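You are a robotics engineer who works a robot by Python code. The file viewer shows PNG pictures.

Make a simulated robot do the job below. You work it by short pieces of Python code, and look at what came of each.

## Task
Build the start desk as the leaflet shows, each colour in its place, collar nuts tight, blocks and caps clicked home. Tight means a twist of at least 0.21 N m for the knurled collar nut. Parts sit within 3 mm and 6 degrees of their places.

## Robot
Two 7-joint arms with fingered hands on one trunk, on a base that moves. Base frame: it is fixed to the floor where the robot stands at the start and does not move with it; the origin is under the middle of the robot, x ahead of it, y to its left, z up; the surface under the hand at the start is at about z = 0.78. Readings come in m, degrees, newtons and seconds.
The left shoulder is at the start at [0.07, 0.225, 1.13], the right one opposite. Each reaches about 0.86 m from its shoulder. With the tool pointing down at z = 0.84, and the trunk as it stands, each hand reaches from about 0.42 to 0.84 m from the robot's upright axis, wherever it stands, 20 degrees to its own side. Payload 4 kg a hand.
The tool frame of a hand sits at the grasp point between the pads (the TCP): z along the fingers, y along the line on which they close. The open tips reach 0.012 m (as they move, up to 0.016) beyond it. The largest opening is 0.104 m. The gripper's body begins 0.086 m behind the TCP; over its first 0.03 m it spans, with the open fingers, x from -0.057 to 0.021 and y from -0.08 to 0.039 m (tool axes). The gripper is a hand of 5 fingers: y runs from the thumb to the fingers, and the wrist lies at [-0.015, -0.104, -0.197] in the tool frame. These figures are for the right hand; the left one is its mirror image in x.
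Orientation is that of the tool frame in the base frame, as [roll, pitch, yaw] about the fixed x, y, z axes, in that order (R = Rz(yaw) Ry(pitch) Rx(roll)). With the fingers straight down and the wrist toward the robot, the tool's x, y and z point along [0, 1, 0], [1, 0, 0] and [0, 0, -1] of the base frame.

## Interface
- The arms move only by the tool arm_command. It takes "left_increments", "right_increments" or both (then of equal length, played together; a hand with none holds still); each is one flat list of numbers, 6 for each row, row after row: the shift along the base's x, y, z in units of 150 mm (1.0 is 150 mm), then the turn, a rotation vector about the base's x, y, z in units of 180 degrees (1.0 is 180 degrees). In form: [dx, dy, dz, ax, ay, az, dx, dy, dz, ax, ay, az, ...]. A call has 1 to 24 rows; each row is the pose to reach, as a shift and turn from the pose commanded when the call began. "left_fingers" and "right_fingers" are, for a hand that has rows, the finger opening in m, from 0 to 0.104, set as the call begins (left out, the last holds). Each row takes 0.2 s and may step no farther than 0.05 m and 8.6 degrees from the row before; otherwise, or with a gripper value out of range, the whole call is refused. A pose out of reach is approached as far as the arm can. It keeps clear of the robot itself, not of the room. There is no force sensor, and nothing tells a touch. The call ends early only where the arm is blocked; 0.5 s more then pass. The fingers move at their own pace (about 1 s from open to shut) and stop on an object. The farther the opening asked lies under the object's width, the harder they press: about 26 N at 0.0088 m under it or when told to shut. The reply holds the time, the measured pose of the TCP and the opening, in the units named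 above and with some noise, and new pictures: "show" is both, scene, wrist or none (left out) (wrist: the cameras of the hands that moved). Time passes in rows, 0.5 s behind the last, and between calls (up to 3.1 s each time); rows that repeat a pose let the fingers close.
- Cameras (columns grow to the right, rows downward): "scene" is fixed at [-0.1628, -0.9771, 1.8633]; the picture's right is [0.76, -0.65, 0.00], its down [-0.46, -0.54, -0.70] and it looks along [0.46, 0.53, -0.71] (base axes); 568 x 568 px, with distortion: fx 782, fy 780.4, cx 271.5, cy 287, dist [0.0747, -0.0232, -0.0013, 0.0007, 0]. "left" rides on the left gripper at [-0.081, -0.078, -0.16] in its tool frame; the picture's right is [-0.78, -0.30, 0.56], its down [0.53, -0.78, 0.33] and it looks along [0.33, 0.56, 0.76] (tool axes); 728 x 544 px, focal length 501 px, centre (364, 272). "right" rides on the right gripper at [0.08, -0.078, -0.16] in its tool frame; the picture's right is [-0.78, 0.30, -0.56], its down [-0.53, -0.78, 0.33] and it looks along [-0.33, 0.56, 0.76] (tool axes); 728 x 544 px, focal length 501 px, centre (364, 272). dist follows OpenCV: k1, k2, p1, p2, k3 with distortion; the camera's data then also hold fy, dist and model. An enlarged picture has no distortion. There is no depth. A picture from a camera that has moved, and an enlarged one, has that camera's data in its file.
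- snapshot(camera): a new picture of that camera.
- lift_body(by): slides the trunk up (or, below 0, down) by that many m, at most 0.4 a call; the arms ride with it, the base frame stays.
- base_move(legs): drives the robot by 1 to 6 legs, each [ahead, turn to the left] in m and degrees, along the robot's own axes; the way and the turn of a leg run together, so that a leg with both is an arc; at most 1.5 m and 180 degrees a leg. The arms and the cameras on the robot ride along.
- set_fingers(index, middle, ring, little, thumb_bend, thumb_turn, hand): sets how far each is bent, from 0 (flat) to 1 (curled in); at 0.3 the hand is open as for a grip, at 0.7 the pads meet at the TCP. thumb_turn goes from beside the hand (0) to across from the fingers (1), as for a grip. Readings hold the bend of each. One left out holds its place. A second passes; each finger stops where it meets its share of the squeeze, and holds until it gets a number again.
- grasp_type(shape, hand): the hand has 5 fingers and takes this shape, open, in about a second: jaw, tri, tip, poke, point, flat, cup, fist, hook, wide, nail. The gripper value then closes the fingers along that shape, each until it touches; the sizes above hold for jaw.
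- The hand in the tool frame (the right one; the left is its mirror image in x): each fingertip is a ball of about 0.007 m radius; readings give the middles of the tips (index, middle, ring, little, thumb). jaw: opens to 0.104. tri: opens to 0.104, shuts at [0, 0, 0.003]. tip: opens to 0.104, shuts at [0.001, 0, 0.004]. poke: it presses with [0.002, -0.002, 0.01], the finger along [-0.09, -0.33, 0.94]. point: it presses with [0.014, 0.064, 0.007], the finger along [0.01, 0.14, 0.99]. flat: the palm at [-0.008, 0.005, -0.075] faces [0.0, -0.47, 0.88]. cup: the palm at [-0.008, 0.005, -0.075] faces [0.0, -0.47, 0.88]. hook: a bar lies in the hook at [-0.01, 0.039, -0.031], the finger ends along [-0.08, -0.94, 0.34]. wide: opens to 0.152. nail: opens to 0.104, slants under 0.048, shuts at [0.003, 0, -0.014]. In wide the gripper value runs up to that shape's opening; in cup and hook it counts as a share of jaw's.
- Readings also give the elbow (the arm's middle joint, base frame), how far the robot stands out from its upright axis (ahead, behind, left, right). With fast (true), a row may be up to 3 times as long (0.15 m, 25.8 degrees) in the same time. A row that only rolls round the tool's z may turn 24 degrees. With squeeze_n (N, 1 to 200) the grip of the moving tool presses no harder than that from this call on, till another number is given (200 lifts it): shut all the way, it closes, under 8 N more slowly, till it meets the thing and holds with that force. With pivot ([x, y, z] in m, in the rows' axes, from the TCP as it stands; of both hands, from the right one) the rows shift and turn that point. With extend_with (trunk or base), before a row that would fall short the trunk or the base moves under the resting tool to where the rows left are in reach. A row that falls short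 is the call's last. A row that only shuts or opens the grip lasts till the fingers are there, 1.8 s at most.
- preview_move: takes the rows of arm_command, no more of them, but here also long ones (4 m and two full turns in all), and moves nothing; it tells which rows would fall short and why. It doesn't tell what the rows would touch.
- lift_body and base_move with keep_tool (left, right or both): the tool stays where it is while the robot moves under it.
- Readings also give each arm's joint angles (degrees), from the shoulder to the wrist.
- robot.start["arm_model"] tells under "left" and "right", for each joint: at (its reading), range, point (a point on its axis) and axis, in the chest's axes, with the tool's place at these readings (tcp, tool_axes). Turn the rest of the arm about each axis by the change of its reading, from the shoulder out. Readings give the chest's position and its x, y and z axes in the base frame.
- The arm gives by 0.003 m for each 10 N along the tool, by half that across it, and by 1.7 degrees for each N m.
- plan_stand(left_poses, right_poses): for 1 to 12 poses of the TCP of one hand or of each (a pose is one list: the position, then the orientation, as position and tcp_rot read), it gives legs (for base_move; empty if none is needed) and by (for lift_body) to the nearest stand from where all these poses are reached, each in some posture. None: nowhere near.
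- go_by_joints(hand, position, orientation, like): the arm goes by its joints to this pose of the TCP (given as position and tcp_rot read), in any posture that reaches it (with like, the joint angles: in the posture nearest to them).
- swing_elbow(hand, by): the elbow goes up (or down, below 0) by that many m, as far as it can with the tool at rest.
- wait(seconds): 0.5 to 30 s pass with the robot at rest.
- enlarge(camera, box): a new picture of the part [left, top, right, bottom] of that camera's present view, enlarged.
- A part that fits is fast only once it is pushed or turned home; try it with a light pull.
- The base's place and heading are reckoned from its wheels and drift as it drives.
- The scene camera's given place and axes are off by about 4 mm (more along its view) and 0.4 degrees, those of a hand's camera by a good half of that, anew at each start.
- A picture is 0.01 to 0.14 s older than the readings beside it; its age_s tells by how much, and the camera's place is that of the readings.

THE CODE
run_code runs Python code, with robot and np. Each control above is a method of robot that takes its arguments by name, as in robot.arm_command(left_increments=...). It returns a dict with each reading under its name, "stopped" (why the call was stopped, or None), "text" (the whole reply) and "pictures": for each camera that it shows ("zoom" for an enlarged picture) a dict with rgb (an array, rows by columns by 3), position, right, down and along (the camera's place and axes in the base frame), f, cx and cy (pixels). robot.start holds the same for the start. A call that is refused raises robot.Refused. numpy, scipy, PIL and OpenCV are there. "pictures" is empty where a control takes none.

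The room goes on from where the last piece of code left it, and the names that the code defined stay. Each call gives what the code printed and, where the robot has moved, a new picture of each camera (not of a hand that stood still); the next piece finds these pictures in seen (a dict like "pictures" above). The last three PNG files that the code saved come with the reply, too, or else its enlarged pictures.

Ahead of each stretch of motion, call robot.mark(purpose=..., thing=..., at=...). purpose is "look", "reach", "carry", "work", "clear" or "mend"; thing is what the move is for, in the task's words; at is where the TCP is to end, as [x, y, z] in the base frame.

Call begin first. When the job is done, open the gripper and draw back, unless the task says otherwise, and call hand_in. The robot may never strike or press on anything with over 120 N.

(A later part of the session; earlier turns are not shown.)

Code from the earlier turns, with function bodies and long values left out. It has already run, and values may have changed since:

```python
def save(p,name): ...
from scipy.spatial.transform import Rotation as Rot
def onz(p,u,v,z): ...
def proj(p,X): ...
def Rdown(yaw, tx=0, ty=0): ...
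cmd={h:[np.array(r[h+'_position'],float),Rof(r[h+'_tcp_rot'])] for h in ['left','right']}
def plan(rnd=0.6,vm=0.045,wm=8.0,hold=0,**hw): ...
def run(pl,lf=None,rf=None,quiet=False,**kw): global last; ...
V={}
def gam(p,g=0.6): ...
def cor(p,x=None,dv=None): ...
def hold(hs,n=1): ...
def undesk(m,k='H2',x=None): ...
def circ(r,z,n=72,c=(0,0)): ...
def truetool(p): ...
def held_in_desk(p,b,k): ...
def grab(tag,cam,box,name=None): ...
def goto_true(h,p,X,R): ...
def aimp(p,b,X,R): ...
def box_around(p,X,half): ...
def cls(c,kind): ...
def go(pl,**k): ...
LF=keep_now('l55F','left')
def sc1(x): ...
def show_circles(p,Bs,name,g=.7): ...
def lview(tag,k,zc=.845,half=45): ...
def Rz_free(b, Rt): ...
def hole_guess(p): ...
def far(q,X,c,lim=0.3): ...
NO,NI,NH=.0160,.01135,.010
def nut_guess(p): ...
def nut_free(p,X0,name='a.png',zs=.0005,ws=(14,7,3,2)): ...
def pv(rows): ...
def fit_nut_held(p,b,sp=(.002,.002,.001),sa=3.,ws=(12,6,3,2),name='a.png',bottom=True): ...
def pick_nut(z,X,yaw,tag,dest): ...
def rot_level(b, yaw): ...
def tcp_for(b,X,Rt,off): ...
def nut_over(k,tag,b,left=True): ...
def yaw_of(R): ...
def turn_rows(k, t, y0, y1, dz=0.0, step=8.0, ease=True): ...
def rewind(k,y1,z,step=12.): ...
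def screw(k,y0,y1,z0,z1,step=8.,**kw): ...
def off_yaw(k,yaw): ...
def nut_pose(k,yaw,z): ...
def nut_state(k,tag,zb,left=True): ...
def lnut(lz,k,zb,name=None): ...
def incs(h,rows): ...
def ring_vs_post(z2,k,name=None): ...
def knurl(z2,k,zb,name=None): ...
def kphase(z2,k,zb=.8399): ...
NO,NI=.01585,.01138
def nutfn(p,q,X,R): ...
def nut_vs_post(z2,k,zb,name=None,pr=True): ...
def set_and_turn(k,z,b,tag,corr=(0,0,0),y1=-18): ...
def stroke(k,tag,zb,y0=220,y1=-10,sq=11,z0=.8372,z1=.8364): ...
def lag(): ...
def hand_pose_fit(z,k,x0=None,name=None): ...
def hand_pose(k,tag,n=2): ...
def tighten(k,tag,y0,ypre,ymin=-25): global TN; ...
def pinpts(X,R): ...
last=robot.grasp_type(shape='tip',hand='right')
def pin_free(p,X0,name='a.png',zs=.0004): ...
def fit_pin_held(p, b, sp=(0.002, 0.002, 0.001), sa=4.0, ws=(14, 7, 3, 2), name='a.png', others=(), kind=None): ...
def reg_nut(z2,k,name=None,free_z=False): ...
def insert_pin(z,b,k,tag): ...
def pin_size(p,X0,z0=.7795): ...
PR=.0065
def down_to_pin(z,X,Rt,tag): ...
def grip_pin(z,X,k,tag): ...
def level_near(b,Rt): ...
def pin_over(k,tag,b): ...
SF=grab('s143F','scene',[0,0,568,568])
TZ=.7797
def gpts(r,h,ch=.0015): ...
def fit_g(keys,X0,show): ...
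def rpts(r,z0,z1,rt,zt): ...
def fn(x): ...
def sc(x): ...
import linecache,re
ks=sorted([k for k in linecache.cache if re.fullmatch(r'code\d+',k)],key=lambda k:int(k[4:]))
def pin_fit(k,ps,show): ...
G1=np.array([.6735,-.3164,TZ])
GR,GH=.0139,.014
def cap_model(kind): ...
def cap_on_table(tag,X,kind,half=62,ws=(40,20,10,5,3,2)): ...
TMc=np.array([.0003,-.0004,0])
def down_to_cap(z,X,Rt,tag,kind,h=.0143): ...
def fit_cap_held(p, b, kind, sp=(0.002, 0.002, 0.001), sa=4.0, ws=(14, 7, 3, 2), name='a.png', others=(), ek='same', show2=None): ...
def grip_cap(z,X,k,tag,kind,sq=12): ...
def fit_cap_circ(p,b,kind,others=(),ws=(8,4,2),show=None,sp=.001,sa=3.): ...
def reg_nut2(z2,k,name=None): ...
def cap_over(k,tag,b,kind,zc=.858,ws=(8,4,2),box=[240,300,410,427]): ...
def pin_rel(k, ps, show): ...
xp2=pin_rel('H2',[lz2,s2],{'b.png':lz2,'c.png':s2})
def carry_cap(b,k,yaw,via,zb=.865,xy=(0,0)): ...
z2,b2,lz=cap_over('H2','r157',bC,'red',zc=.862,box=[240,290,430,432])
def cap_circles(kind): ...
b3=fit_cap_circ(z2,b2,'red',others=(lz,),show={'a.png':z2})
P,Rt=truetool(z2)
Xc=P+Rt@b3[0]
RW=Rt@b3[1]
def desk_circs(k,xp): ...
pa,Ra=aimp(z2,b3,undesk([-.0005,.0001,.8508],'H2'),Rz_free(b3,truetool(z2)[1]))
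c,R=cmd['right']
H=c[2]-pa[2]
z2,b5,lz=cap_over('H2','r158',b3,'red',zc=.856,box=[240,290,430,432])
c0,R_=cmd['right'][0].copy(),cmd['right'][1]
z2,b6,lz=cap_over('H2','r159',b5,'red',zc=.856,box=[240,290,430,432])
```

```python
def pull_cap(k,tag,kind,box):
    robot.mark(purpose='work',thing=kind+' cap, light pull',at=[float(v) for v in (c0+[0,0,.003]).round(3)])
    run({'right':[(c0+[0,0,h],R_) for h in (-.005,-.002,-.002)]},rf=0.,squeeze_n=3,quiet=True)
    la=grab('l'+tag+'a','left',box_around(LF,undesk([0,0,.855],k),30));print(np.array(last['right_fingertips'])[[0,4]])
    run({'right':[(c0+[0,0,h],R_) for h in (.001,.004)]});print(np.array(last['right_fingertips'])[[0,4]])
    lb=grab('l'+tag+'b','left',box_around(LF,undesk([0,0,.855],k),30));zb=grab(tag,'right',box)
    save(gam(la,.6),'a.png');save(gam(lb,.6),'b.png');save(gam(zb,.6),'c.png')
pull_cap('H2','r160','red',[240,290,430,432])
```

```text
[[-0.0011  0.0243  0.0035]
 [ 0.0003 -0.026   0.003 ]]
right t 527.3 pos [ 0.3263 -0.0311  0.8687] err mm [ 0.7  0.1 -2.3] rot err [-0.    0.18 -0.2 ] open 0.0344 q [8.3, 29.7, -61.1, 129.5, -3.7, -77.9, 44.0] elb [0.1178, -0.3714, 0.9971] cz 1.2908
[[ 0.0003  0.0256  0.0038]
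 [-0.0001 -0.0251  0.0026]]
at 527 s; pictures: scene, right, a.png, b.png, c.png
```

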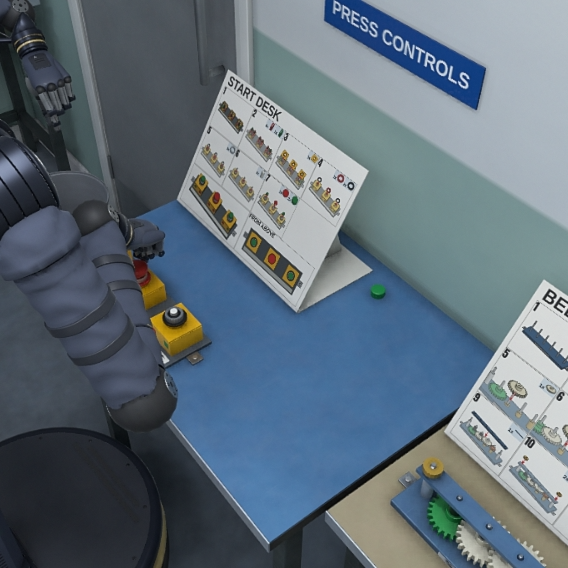

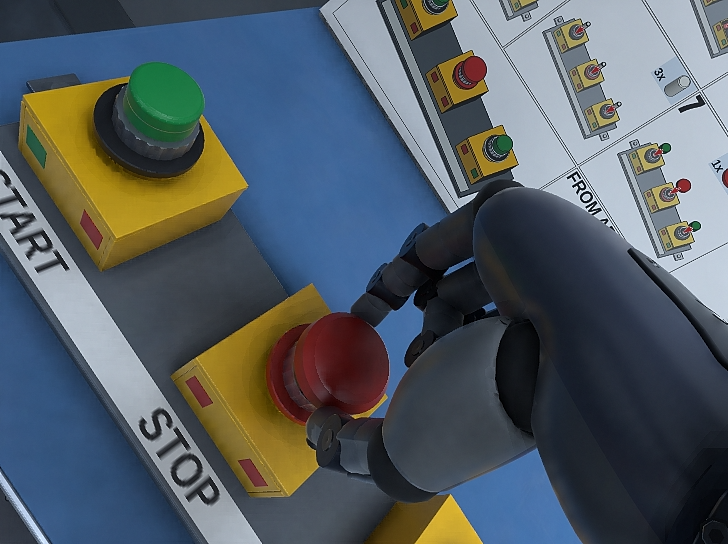

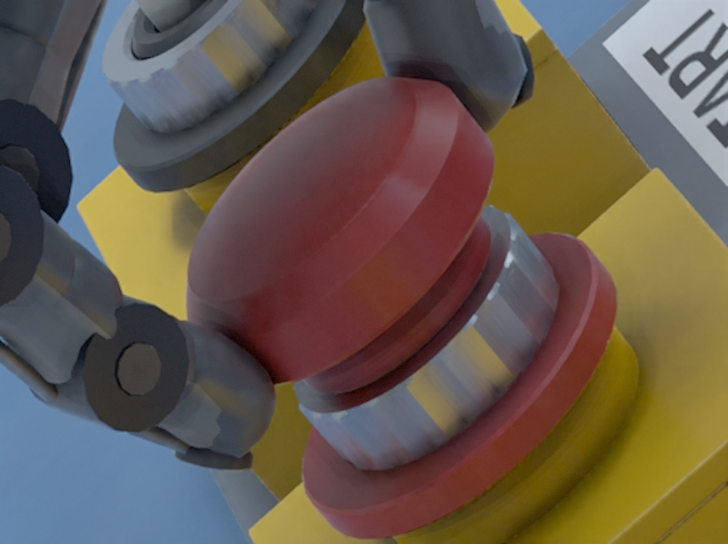

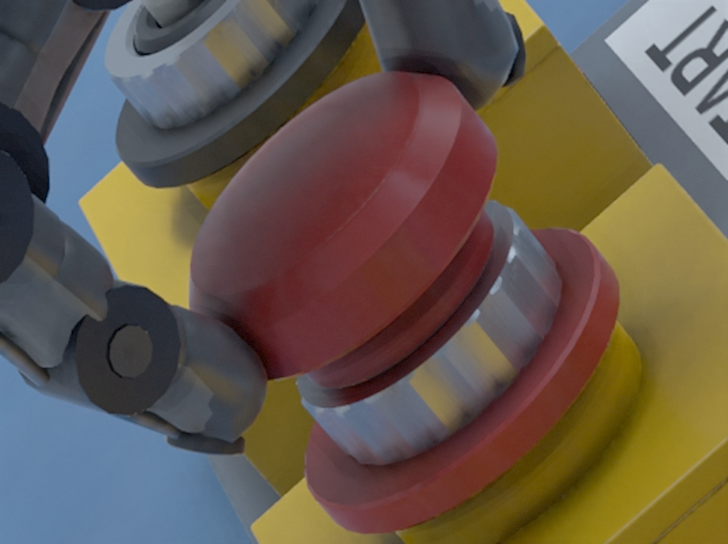

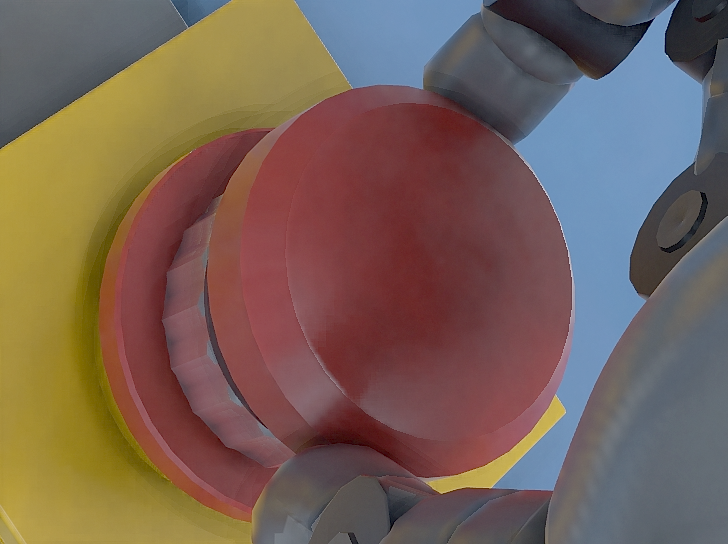

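```python
qs=cor(SF)
print('foot corner',onz(cor(V['r145F']),66,131,.781),onz(qs,297,311,.781),'plate rear corner',onz(cor(V['r145F']),367,60,.7825),onz(qs,372,270,.7825))
F=V['r145F'];g1=grab('tmp','scene',[355,158,385,188]);save(g1,'a.png')
# top corner: on the leaflet's plane and edge line
for zz in (1.0,1.02,1.04,1.06):print(zz,onz(qs,369,172,zz))
print('wall',onz(cor(F),400,45,.78),onz(cor(F),478,180,.78))
m=cls(F['rgb'].astype(np.float32),'green');m[:,:340]=0;m[175:]=0;m[:100]=0;m[:,420:]=0;v,u=np.nonzero(m);print('g1',onz(cor(F),u.mean(),v.mean(),TZ+.007))
A=np.array([.5235,-.252,.78]);B=np.array([.668,-.262,1.04]);E=np.array([.0245,.422,0]);E/=np.linalg.norm(E)
Uv=(B-A)-E*((B-A)@E);LL=np.linalg.norm(Uv);Uv/=LL
def dleaf(X):
    d=X-A;a=np.clip(d@Uv,0,LL);b=np.clip(d@E,0,.423);return np.linalg.norm(d-a[...,None]*Uv-b[...,None]*E,axis=-1)
def boxpts(lo,hi,n=5):return np.stack(np.meshgrid(*[np.linspace(a,b,n) for a,b in zip(lo,hi)]),-1).reshape(-1,3)
parts={'fingers':(boxpts([-.058,-.06,-.129],[.024,.055,-.03]),0),'tips':(boxpts([-.008,-.04,-.03],[.016,.045,.012]),0),'body':(boxpts([-.057,-.08,-.116],[.021,.039,-.086]),0),'camera':(np.array([[.08,-.078,-.16],[.085,-.086,-.171]]),.025),'wrist':(np.array([[-.015,-.104,-.197],[-.015,-.06,-.15]]),.045)}
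def clear(rows):
    return {n:round(min(dleaf(P@R.T+p).min()-r for p,R in rows),3) for n,(P,r) in parts.items()}
c,R=cmd['right']
for yw in (20,25,30,35,40):
    Rg=Rdown(yw)
    pl=plan(right=[(c+[0,0,.033],None,.015),(np.array([.37,-.17,.905]),Rg),(np.array([.47,-.335,.875]),Rg),(np.array([.60,-.35,.845]),Rg),(G1+[-.006,-.008,.05],Rg),(G1+[0,0,.033],Rg,.012)])
    print(yw,clear(pl['right']),clear([(G1+[0,0,.0143],Rg)]),pv(pl['right']+[(G1+[0,0,.0143],Rg)])[:150])
```

```text
foot corner [ 0.5229 -0.2531  0.781 ] [ 0.5269 -0.2485  0.781 ] plate rear corner [ 0.71   -0.2662  0.7825] [ 0.7109 -0.2648  0.7825]
1.0 [ 0.7128 -0.2287  1.    ]
1.02 [ 0.6924 -0.2461  1.02  ]
1.04 [ 0.6721 -0.2634  1.04  ]
1.06 [ 0.6518 -0.2807  1.06  ]
wall [ 0.7548 -0.2627  0.78  ] [ 0.7409 -0.3706  0.78  ]
g1 [ 0.6724 -0.315   0.7867]
20 {'fingers': np.float64(0.047), 'tips': np.float64(0.056), 'body': np.float64(0.054), 'camera': np.float64(0.027), 'wrist': np.float64(0.048)} {'fingers': np.float64(0.055), 'tips': np.float64(0.094), 'body': np.float64(0.061), 'camera': np.float64(0.018), 'wrist': np.float64(0.049)} every row is in reach
right fingertips at the last pose, as now bent (base frame): [[0.698, -0.308, 0.79], [0.673, -0.326, 0.848], [0.677, -0.342, 0.8
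25 {'fingers': np.float64(0.042), 'tips': np.float64(0.053), 'body': np.float64(0.051), 'camera': np.float64(0.032), 'wrist': np.float64(0.052)} {'fingers': np.float64(0.058), 'tips': np.float64(0.097), 'body': np.float64(0.065), 'camera': np.float64(0.024), 'wrist': np.float64(0.053)} every row is in reach
right fingertips at the last pose, as now bent (base frame): [[0.698, -0.306, 0.79], [0.674, -0.326, 0.848], [0.679, -0.342, 0.8
30 {'fingers': np.float64(0.038), 'tips': np.float64(0.051), 'body': np.float64(0.049), 'camera': np.float64(0.038), 'wrist': np.float64(0.056)} {'fingers': np.float64(0.061), 'tips': np.float64(0.099), 'body': np.float64(0.067), 'camera': np.float64(0.031), 'wrist': np.float64(0.058)} every row is in reach
right fingertips at the last pose, as now bent (base frame): [[0.697, -0.304, 0.79], [0.675, -0.326, 0.848], [0.681, -0.341, 0.8
35 {'fingers': np.float64(0.035), 'tips': np.float64(0.05), 'body': np.float64(0.047), 'camera': np.float64(0.045), 'wrist': np.float64(0.06)} {'fingers': np.float64(0.063), 'tips': np.float64(0.102), 'body': np.float64(0.069), 'camera': np.float64(0.038), 'wrist': np.float64(0.062)} every row is in reach
right fingertips at the last pose, as now bent (base frame): [[0.695, -0.302, 0.79], [0.676, -0.326, 0.848], [0.683, -0.34, 0.85
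40 {'fingers': np.float64(0.033), 'tips': np.float64(0.048), 'body': np.float64(0.046), 'camera': np.float64(0.052), 'wrist': np.float64(0.064)} {'fingers': np.float64(0.063), 'tips': np.float64(0.105), 'body': np.float64(0.071), 'camera': np.float64(0.045), 'wrist': np.float64(0.066)} every row is in reach
right fingertips at the last pose, as now bent (base frame): [[0.694, -0.3, 0.79], [0.677, -0.326, 0.848], [0.685, -0.339, 0.855
at 527 s; pictures: scene, a.png
```

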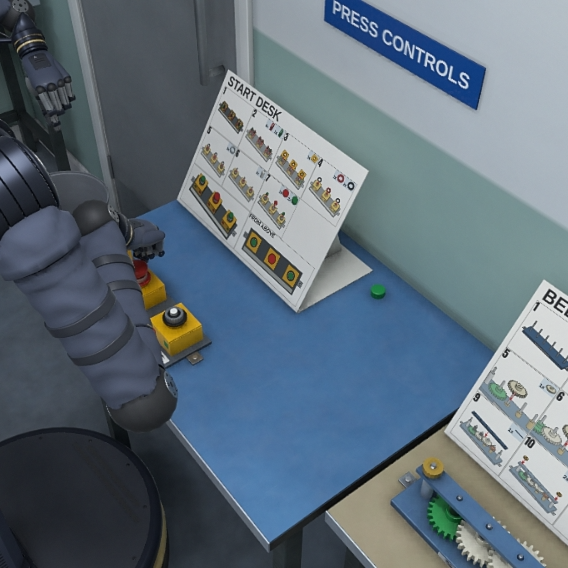

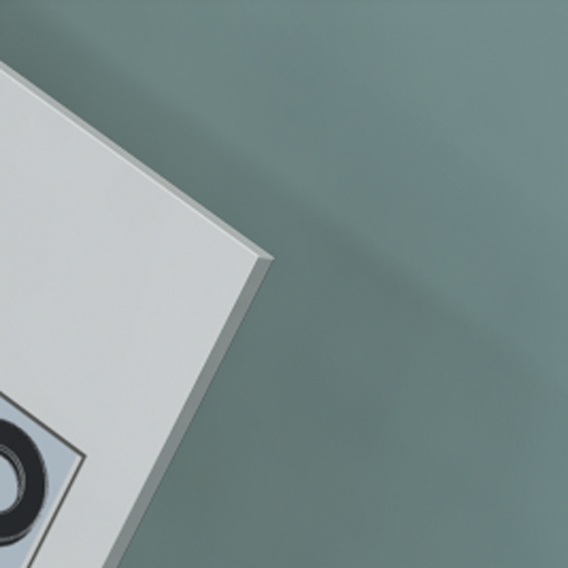

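```python
robot.mark(purpose='clear',thing='red cap',at=[0.326,-0.031,0.90])
run(hold(['right'],1),rf=.050,quiet=True)
c,R=cmd['right'];Rg=Rdown(30)
robot.mark(purpose='reach',thing='green cap',at=[0.673,-0.316,0.794])
pl=plan(right=[(c+[0,0,.033],None,.015),(np.array([.37,-.17,.905]),Rg),(np.array([.47,-.335,.875]),Rg),(np.array([.60,-.35,.845]),Rg),(G1+[-.010,-.008,.05],Rg),(G1+[-.001,0,.036],Rg,.012)])
rows=pl['right'];print(len(rows),clear(rows))
go(pl);print(np.array(last['right_fingertips'])[[0,4]])
z,X=cap_on_table('r161',G1,'green')
lz=lview('l161','H2',.855,30);save(gam(lz,.6),'b.png')
save(gam(grab('s161','scene',[290,200,430,340]),.8),'c.png')
```

```text
18 {'fingers': np.float64(0.039), 'tips': np.float64(0.052), 'body': np.float64(0.05), 'camera': np.float64(0.041), 'wrist': np.float64(0.056)}
right t 532.8 pos [ 0.6731 -0.317   0.8159] err mm [ 0.6 -0.6  0.2] rot err [-0.14  0.04  0.2 ] open 0.0499 q [47.4, 31.3, -47.4, 43.8, 76.4, -43.7, -38.6] elb [0.2925, -0.3853, 1.1025] cz 1.2883
[[-0.0002  0.0321  0.0045]
 [ 0.0004 -0.0324  0.0028]]
edges 60 median |res| px 0.24
cap [ 0.675  -0.3151  0.7794] [0.15 0.05 0.27] tool [ 0.672  -0.3166  0.815 ] cap in tool mm [-0.22  3.32 35.62]
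Traceback (most recent call last):
  File "code255", line 9, in <module>
    lz=lview('l161','H2',.855,30);save(gam(lz,.6),'b.png')
  File "code153", line 17, in lview
    fit_view([lz,lw],DVL2);return lz
    ~~~~~~~~^^^^^^^^^^^^^^
  File "code153", line 6, in fit_view
    sg=np.array([.002]*3+[.004]*3);B={j:hbox2(j) for j in ['H1','H2','H3']};PP={j:postpts(j) for j in posts}
                                        ~~~~~^^^
  File "code153", line 2, in hbox2
    def hbox2(k,r=.0004): return np.array([undesk(m,k) for m in boxpts(HX[4]-r,HX[4]-r,HX[6],HX[5]+.004-r)])
                                                                ~~~~~~^^^^^^^^^^^^^^^^^^^^^^^^^^^^^^^^^^^^
TypeError: boxpts() takes from 2 to 3 positional arguments but 4 were given
at 533 s; pictures: scene, right, a.png
```

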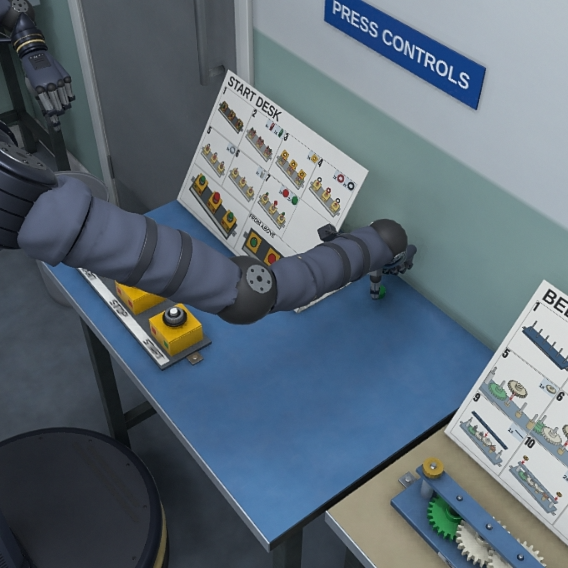

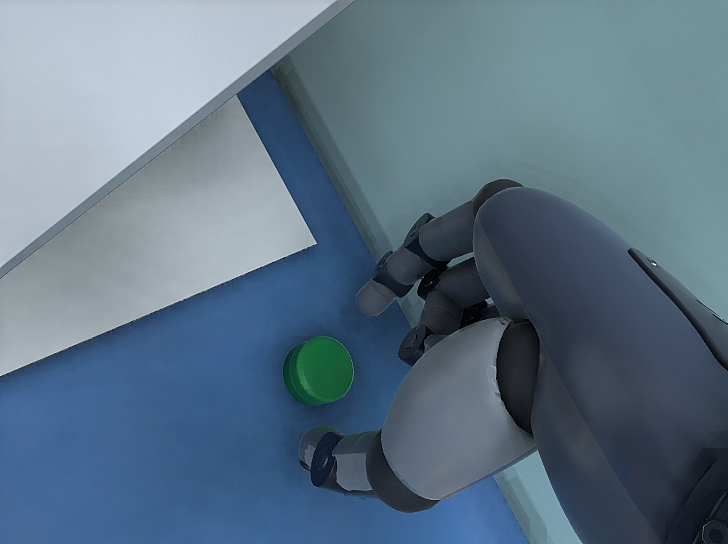

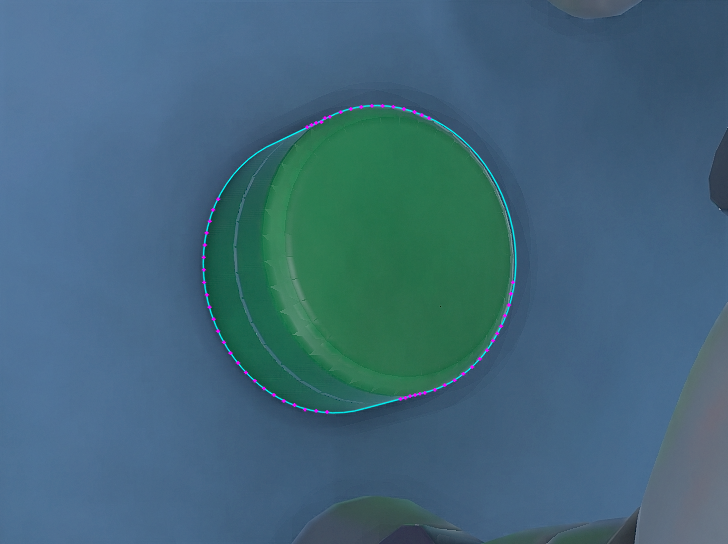

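```python
import ast
gridpts=boxpts
for k in ks:
    src=''.join(linecache.cache[k][2])
    if 'def boxpts' in src:
        for n in ast.parse(src).body:
            if isinstance(n,ast.FunctionDef) and n.name=='boxpts':
                old=ast.get_source_segment(src,n);print(k,old)
exec(old)
lz=lview('l161','H2',.855,30);save(gam(lz,.6),'a.png')
lz3=lview('l161c','H3',.853,22)
u=proj(cor(SF),undesk([0,0,.85],'H3')[None])[0];s3=grab('s161c','scene',[u[0]-24,u[1]-24,u[0]+24,u[1]+24])
xp3=pin_rel('H3',[lz3,s3],{'b.png':lz3,'c.png':s3})
```

```text
code36 def boxpts(a,b,z0,z1,c=(0,0)):return np.array([[c[0]+i*a,c[1]+j*b,z] for i in(-1,1) for j in(-1,1) for z in(z0,z1)])
edges 389 median |res| px 0.3
view mm [-0.5  -0.52  0.56] [ 0.17 -0.03  0.06] +- [0.28 0.25 0.4 ]
edges 267 median |res| px 0.25
view mm [-0.18 -0.8  -0.02] [0.14 0.12 0.08] +- [0.26 0.41 0.59]
edges 277 median |res| px 0.89
pin top in desk mm [ -0.06  -0.02 856.98  -0.     0.2   -0.01   0.4 ] [0.07 0.09 0.05]
at 533 s; pictures: a.png, b.png, c.png
```

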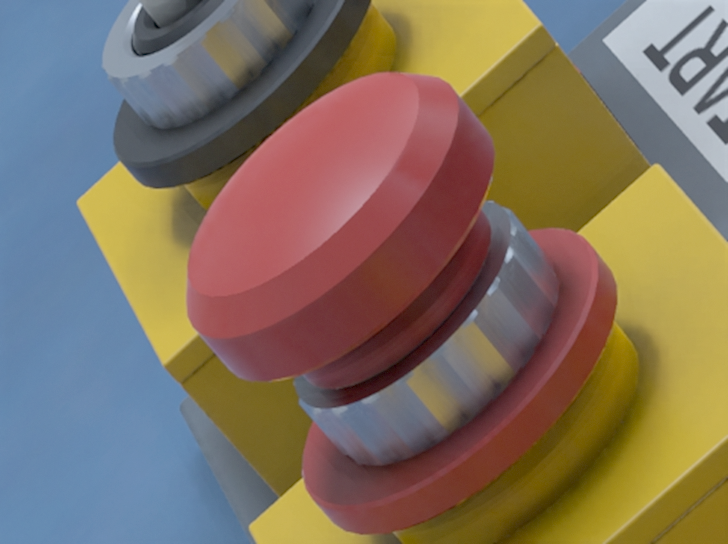

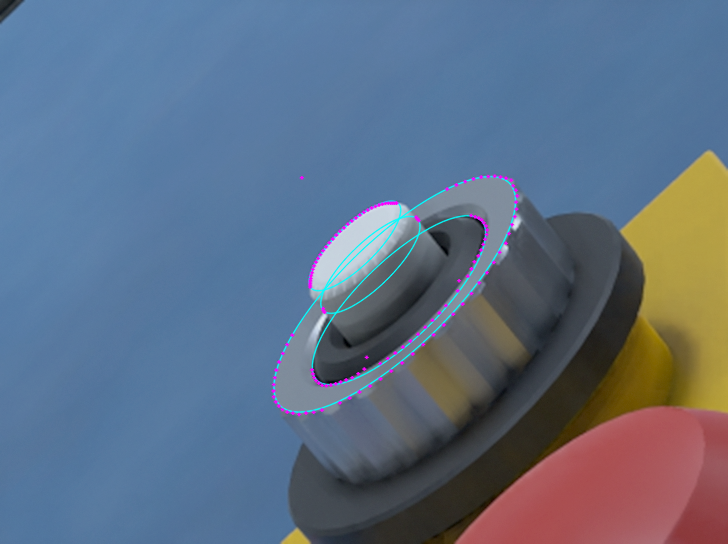

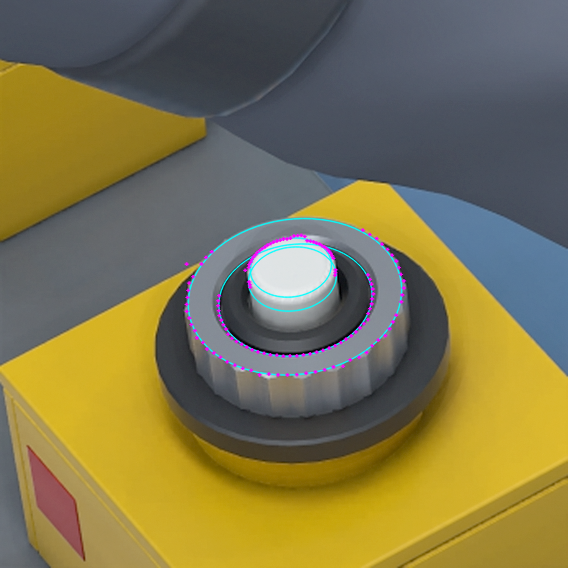

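```python
q=cor(V['r161F']);print(proj(q,A+np.linspace(0,1,11)[:,None]*(B-A)).round(0))
pa,Ra=goto_true('right',z,X+[0,0,.0143]-Rg@TMc,Rg);print(clear([(pa,Ra)]))
if clear([(pa,Ra)])['camera']>.02:
    z,X=down_to_cap(z,X,Rg,'r162','green',h=.0146)
```

```text
[[ -272.   486.]
 [ -220.   444.]
 [ -158.   394.]
 [  -82.   332.]
 [   14.   254.]
 [  139.   153.]
 [  307.    17.]
 [  547.  -178.]
 [  914.  -475.]
 [ 1551.  -991.]
 [ 2920. -2101.]]
{'fingers': np.float64(0.06), 'tips': np.float64(0.1), 'body': np.float64(0.068), 'camera': np.float64(0.028), 'wrist': np.float64(0.057)}
right t 534.1 pos [ 0.6759 -0.3148  0.7956] err mm [-0.1  0.2  0.9] rot err [-0.27 -0.07  0.29] open 0.0499 q [48.0, 27.7, -46.0, 36.3, 78.4, -42.1, -45.0] elb [0.3004, -0.3637, 1.0992] cz 1.2883
[[-0.0002  0.0321  0.0045]
 [ 0.0004 -0.0324  0.0028]]
edges 53 median |res| px 0.2
cap [ 0.6756 -0.3149  0.7794] in tool mm [ 0.22  0.24 14.62]
at 534 s; pictures: scene, right, a.png
```

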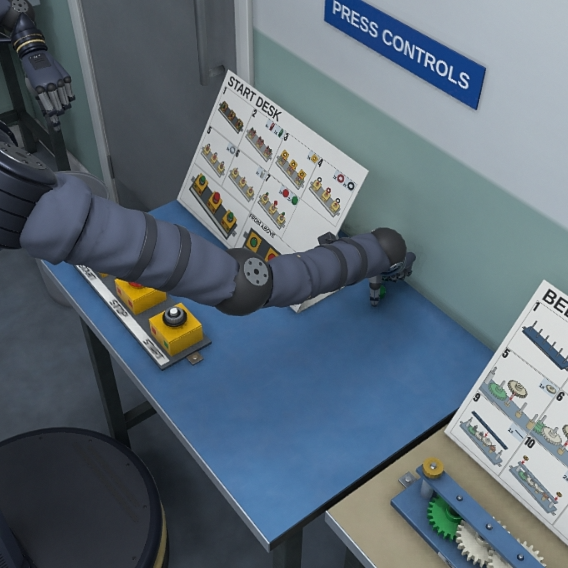

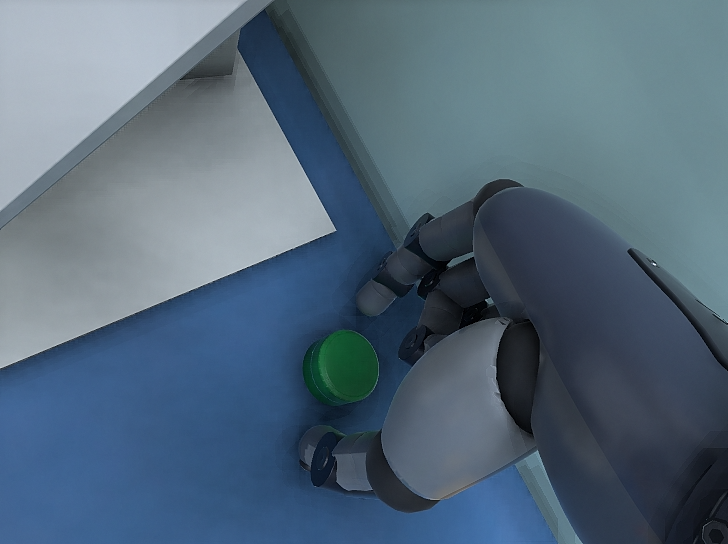

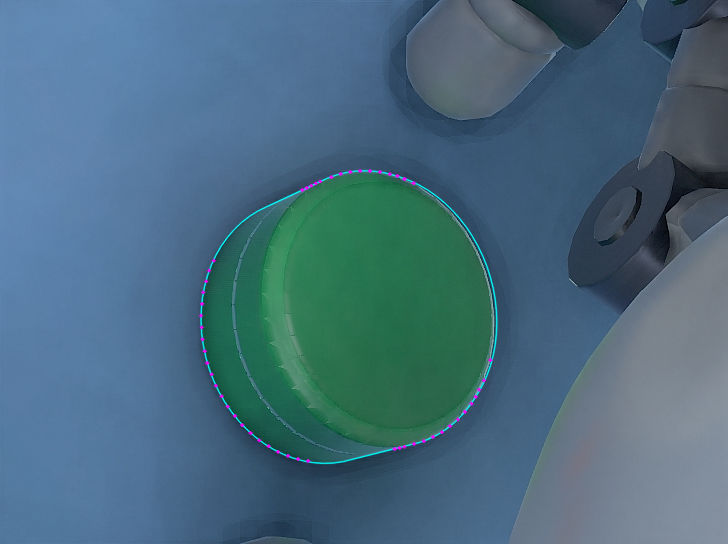

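```python
z,bC=grip_cap(z,X,'H3','r163','green')
b_=fit_cap_circ(z,bC,'green',show={'b.png':z},sp=.0005)
Rt=rot_level(b_,30);pa=tcp_for(b_,undesk([0,0,.865],'H3'),Rt,np.array([-.0006,-.001,-.0007]))
via=[[.66,-.328,.835],[.58,-.352,.855],[.47,-.335,.88],[.37,-.23,.902]]
pl=plan(right=[(np.array(v),Rt if i else None) for i,v in enumerate(via)]+[(pa+[.006,-.008,.017],Rt),(pa,Rt,.009)]);print(len(pl['right']),clear(pl['right']),pv(pl['right'])[:100])
```

```text
[[-0.0002  0.0193  0.0034]
 [ 0.0002 -0.0185  0.0028]] 0.0225
right t 537.3 pos [ 0.6777 -0.3135  0.8182] err mm [ 1.1  1.3 -0.5] rot err [-0.01  0.08  0.09] open 0.0225 q [48.6, 30.8, -49.0, 42.4, 77.7, -43.4, -38.9] elb [0.2998, -0.3791, 1.1056] cz 1.2903
[[-0.0002  0.0193  0.0034]
 [ 0.0002 -0.0185  0.0028]]
edges 71 median |res| px 0.6
cap shift mm [1.02 2.15 0.46] [-1.56  5.25] +- [0.15 0.16 0.39] [0.92 1.06] at [ 1.55  0.77 15.03] tilt in world [-1.5  5.3]
edges 75 median |res| px 0.41
cap shift mm [ 0.06  0.02 -0.18] [-0.22 -2.08] +- [0.13 0.16 0.31] [0.56 0.58] tilt in world [-1.7  3.3]
14 {'fingers': np.float64(0.041), 'tips': np.float64(0.055), 'body': np.float64(0.048), 'camera': np.float64(0.059), 'wrist': np.float64(0.065)} every row is in reach
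right fingertips at the last pose, as now bent (base frame): [[0.335, -0.148,
at 537 s; pictures: scene, right, a.png, b.png
```

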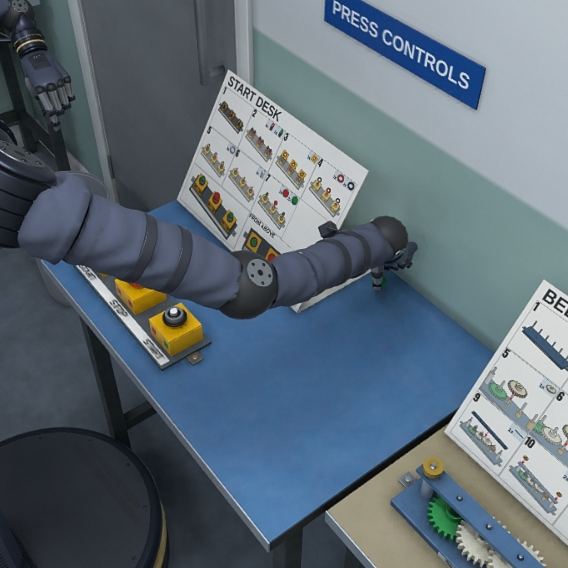

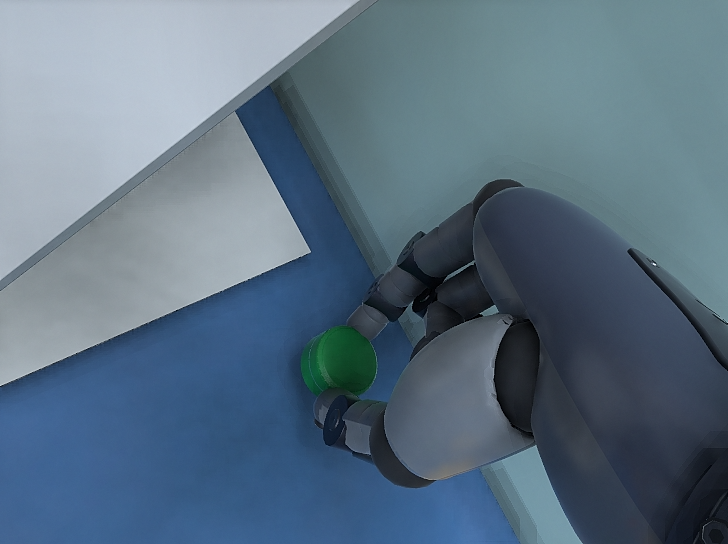

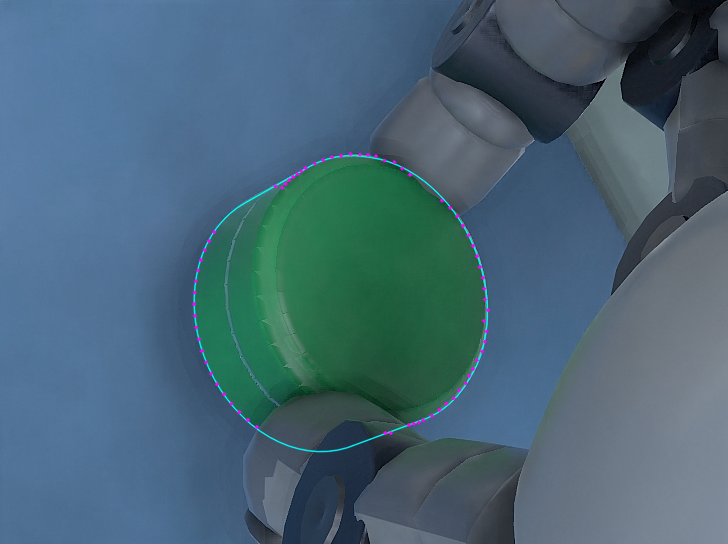

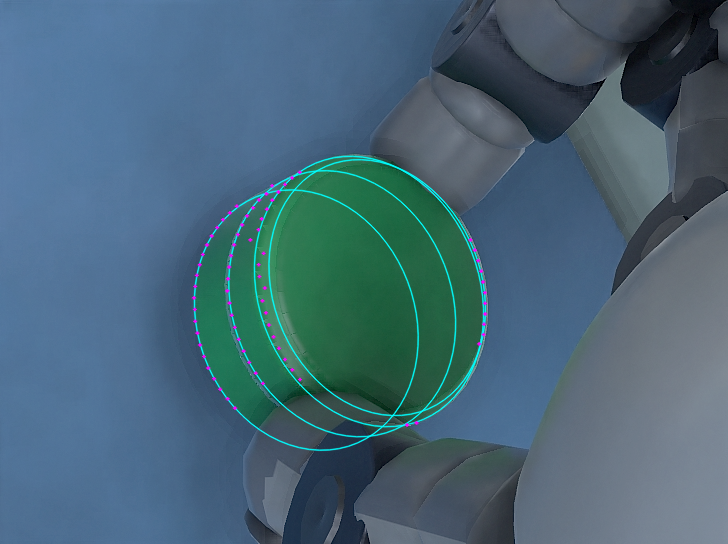

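```python
bh=(b_[0],Rot.from_rotvec(Rot.from_matrix(b_[1]@Rg).as_rotvec()*.6).as_matrix()@Rg.T)
Rt=rot_level(bh,30);pa=tcp_for(bh,undesk([0,0,.865],'H3'),Rt,np.array([-.0006,-.001,-.0007]))
pl=plan(right=[(np.array(v),Rt if i else None) for i,v in enumerate(via)]+[(pa+[.006,-.008,.017],Rt),(pa,Rt,.009)]);print(clear(pl['right']))
go(pl)
z2,b2,lz=cap_over('H3','r164',b_,'green',zc=.862)
b3=fit_cap_circ(z2,b2,'green',others=(lz,),show={'c.png':z2});print(held_in_desk(z2,b3,'H3'))
P,Rt=truetool(z2);Xc=P+Rt@b3[0];RW=Rt@b3[1]
show_circles(lz,[circ(*c)@RW.T+Xc for c in cap_circles('green')]+desk_circs('H3',xp3),'b.png')
show_circles(z2,[circ(*c)@RW.T+Xc for c in cap_circles('green')]+desk_circs('H3',xp3)+[circ(NI,NH+.84015-.0008)+undesk([0,0,0],'H3')],'c.png')
```

```text
{'fingers': np.float64(0.042), 'tips': np.float64(0.055), 'body': np.float64(0.048), 'camera': np.float64(0.059), 'wrist': np.float64(0.065)}
right t 540.5 pos [ 0.316  -0.1586  0.88  ] err mm [-1.7 -1.2 -0.5] rot err [-0.09  0.04 -0.2 ] open 0.0243 q [-3.2, 57.3, -45.6, 138.0, 9.3, -56.4, 39.8] elb [0.0731, -0.4926, 1.102] cz 1.2899
edges 176 median |res| px 0.14
view mm [-1.37 -2.77  0.46] [0.33 0.01 0.03] +- [0.35 0.15 0.25]
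edges 303 median |res| px 0.26
view mm [0.7  0.4  0.91] [0.11 0.11 0.1 ] +- [0.28 0.39 0.56]
edges 115 median |res| px 0.4
cap shift mm [-0.18 -0.44  0.95] [ 0.44 -3.1 ] +- [0.06 0.05 0.06] [0.38 0.44] at [ 1.06  1.1  15.84] tilt in world [-0.  -1.8]
cap underside in desk mm [ -0.82  -2.23 864.51] [-0.  -1.8] true-cmd [-1.87 -2.96 -0.23]
edges 142 median |res| px 0.35
cap shift mm [-0.13 -0.13 -0.13] [-1.1   0.44] +- [0.05 0.06 0.04] [0.24 0.31] tilt in world [-1.1 -1.4]
(array([-0.0009, -0.0025,  0.8646]), array([-1.1, -1.4,  3.8]))
at 540 s; pictures: scene, right, a.png, b.png, c.png
```

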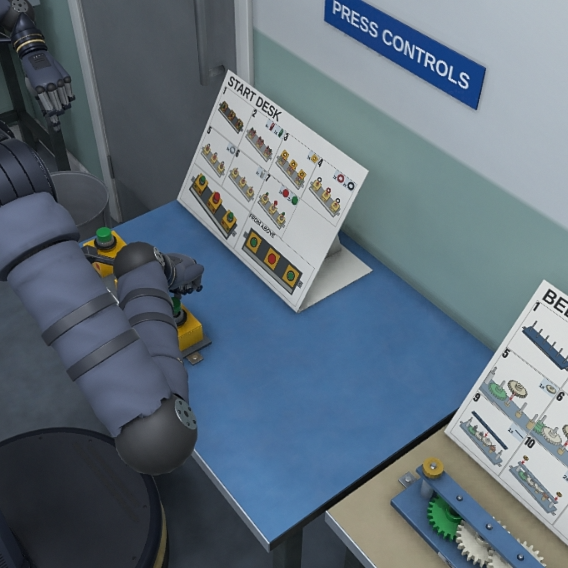

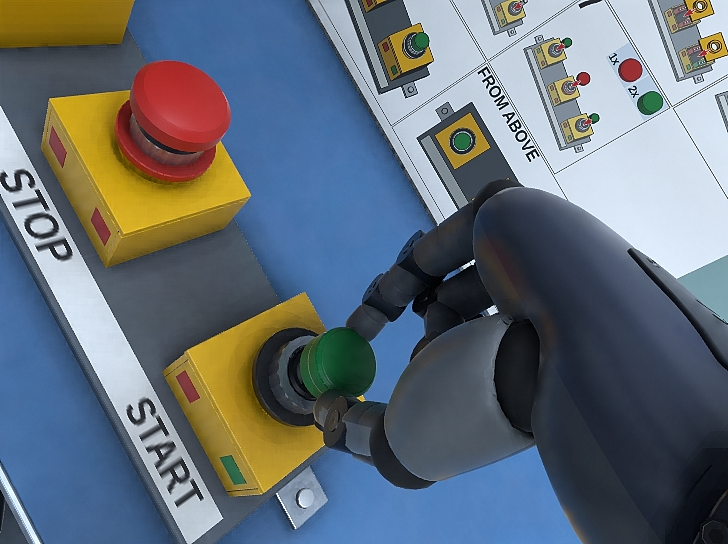

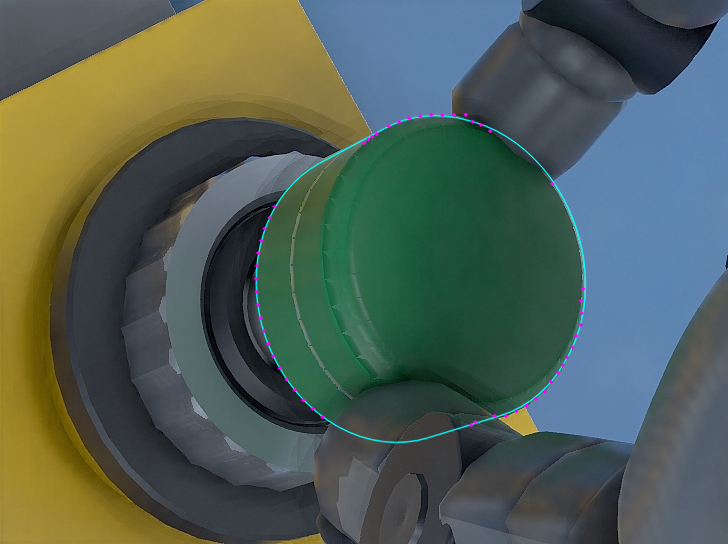

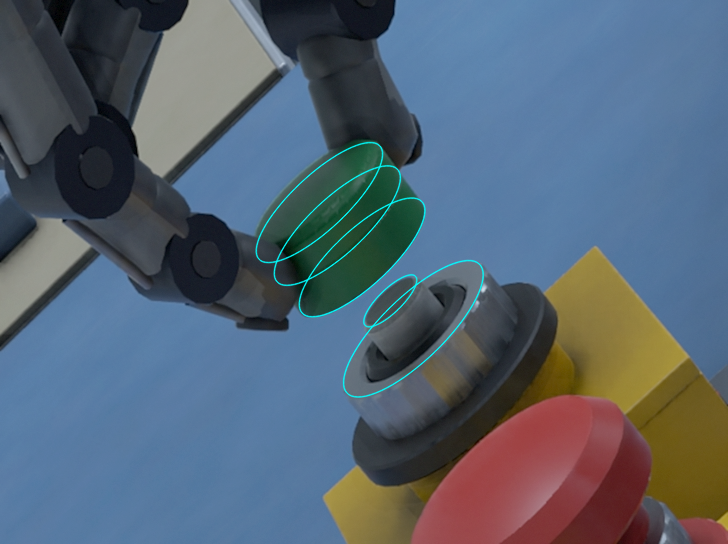

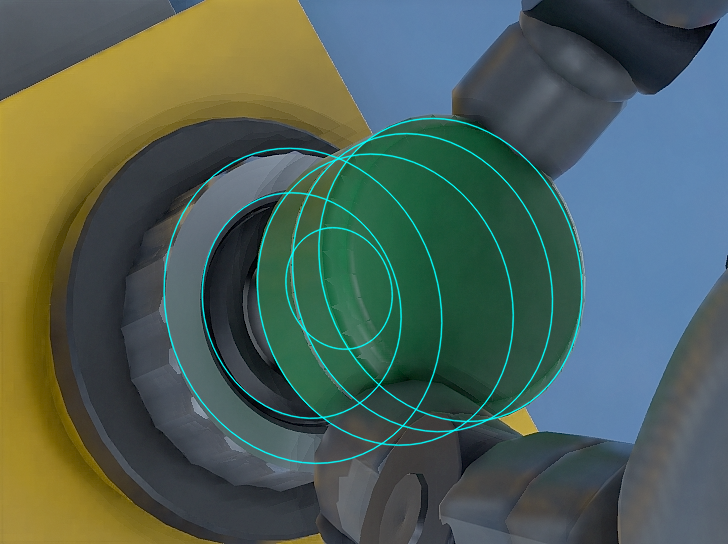

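```python
print((z2['tool'][0]-cmd['right'][0])*1000)
c,R=cmd['right'];pa,Ra=aimp(z2,b3,undesk([-.0007,-.001,.8590],'H3'),Rz_free(b3,truetool(z2)[1]));print((pa-c)*1000)
go(plan(right=[(pa,Ra,.003)],rnd=.3))
z2,b4,lz=cap_over('H3','r165',b3,'green',zc=.858)
reg_nut2(z2,'H3','d.png')
b4=fit_cap_circ(z2,b4,'green',others=(lz,));print(held_in_desk(z2,b4,'H3'))
P,Rt=truetool(z2);Xc=P+Rt@b4[0];RW=Rt@b4[1]
show_circles(lz,[circ(*c)@RW.T+Xc for c in cap_circles('green')]+desk_circs('H3',xp3),'b.png')
show_circles(z2,[circ(*c)@RW.T+Xc for c in cap_circles('green')]+desk_circs('H3',xp3)+[circ(NI,NH+.84015-.0008)+undesk([0,0,0],'H3')],'c.png')
```

```text
[-1.9495 -0.7488 -0.3038]
[ 0.6757  1.224  -5.65  ]
right t 541.5 pos [ 0.3176 -0.1569  0.8749] err mm [-0.8 -0.8  0. ] rot err [-0.05  0.04  0.01] open 0.0243 q [-2.5, 57.3, -45.7, 136.4, 12.0, -54.8, 39.3] elb [0.0751, -0.4936, 1.0973] cz 1.2899
edges 180 median |res| px 0.11
view mm [-0.56 -2.73 -0.12] [0.31 0.01 0.03] +- [0.33 0.13 0.24]
edges 312 median |res| px 0.23
view mm [0.74 0.45 0.92] [0.11 0.12 0.1 ] +- [0.28 0.37 0.54]
edges 112 median |res| px 0.43
cap shift mm [0.1  0.01 0.1 ] [ 0.73 -0.72] +- [0.05 0.05 0.06] [0.43 0.44] at [ 0.99  1.05 15.81] tilt in world [ 0.8 -0.6]
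cap underside in desk mm [  0.17  -0.66 858.31] [ 0.8 -0.6] true-cmd [-1.05 -2.91 -0.82]
edges 49 median |res| px 0.99
registered by [0.6  0.33 0.05]
edges 140 median |res| px 0.54
cap shift mm [ 0.06 -0.09 -0.2 ] [-0.57 -0.93] +- [0.06 0.07 0.06] [0.31 0.38] tilt in world [ 0.2 -1.6]
(array([ 0.0008, -0.0004,  0.8586]), array([ 0.2, -1.6,  3.9]))
at 541 s; pictures: scene, right, d.png, b.png, c.png
```

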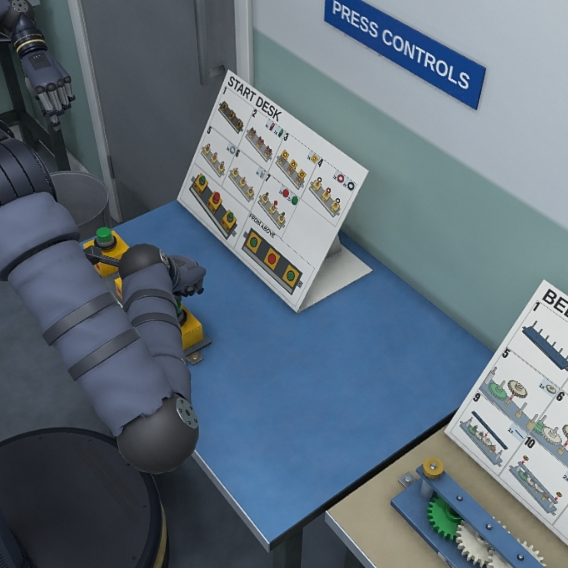

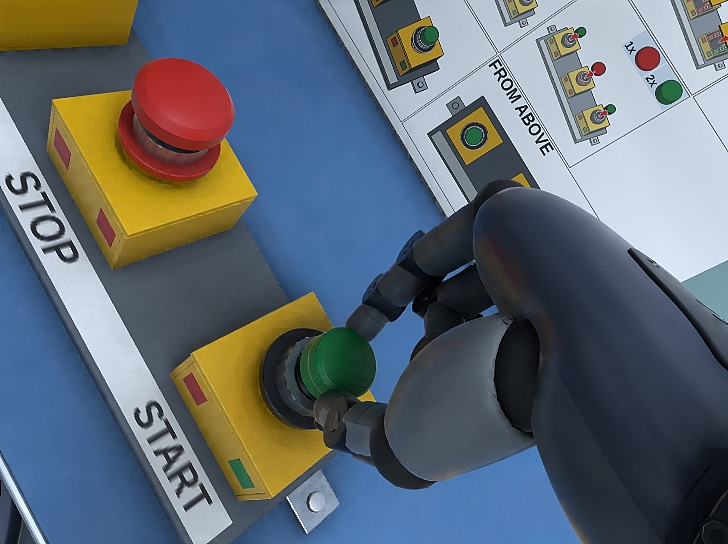

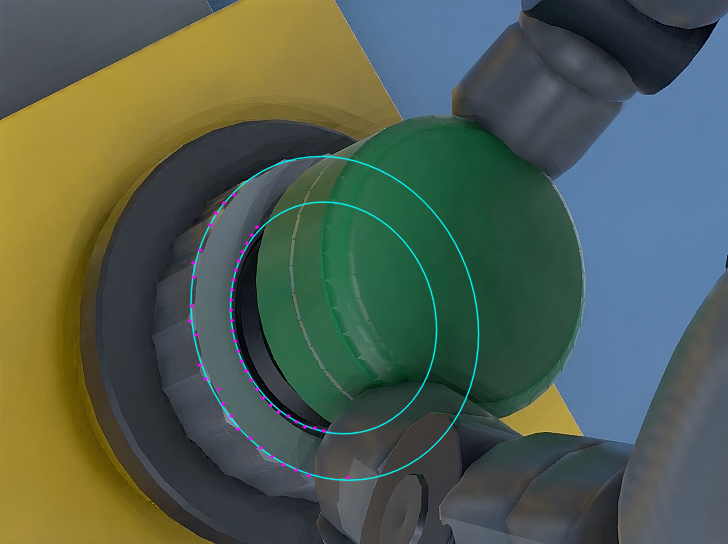

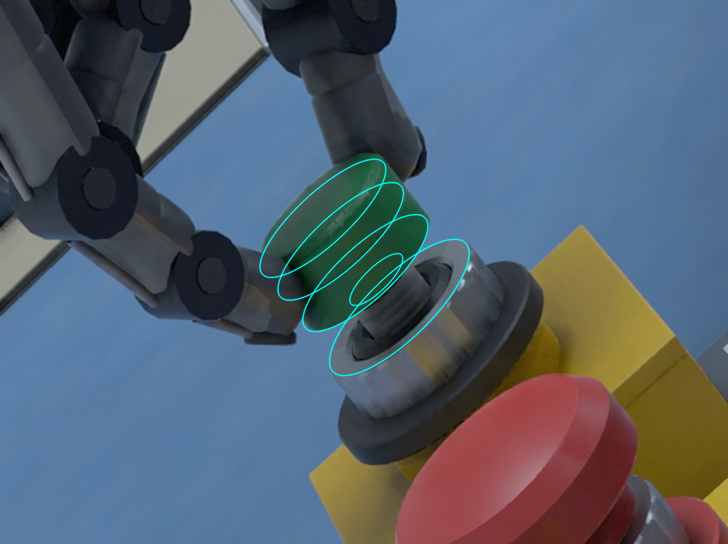

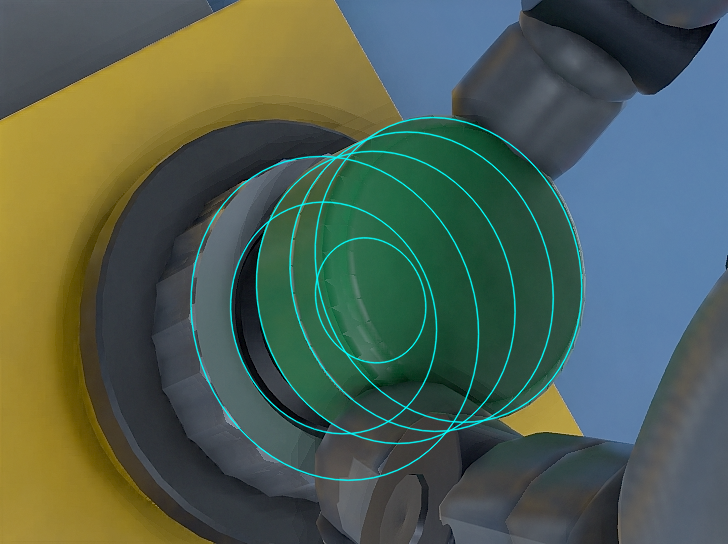

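```python
c,R=cmd['right'];d=np.array([-.0003,.0005,0])
run({'right':[(c+d+[0,0,-h],R) for h in (.0005,.003,.0055,.008)]});print(np.array(last['right_fingertips'])[[0,4]])
z2,b5,lz=cap_over('H3','r166',b4,'green',zc=.855)
```

```text
right t 542.6 pos [ 0.3191 -0.1553  0.8676] err mm [1.  0.3 0.7] rot err [-0.05  0.04  0.01] open 0.0242 q [-2.7, 56.5, -46.1, 135.3, 11.2, -54.3, 39.1] elb [0.0744, -0.4913, 1.0953] cz 1.2899
[[-0.0003  0.0186  0.0036]
 [-0.0007 -0.0188  0.0025]]
edges 185 median |res| px 0.12
view mm [-0.13 -2.17  1.55] [0.3  0.02 0.02] +- [0.31 0.12 0.22]
edges 317 median |res| px 0.19
view mm [0.75 0.42 0.75] [0.1  0.13 0.12] +- [0.27 0.36 0.53]
edges 111 median |res| px 0.44
cap shift mm [-0.52 -0.19  0.18] [-0.2   0.18] +- [0.06 0.05 0.06] [0.42 0.54] at [ 0.39  0.79 15.79] tilt in world [-0.1 -1.4]
cap underside in desk mm [  0.35  -0.25 851.98] [-0.1 -1.4] true-cmd [-0.63 -2.36  0.85]
at 543 s; pictures: scene, right, d.png, a.png, b.png
```

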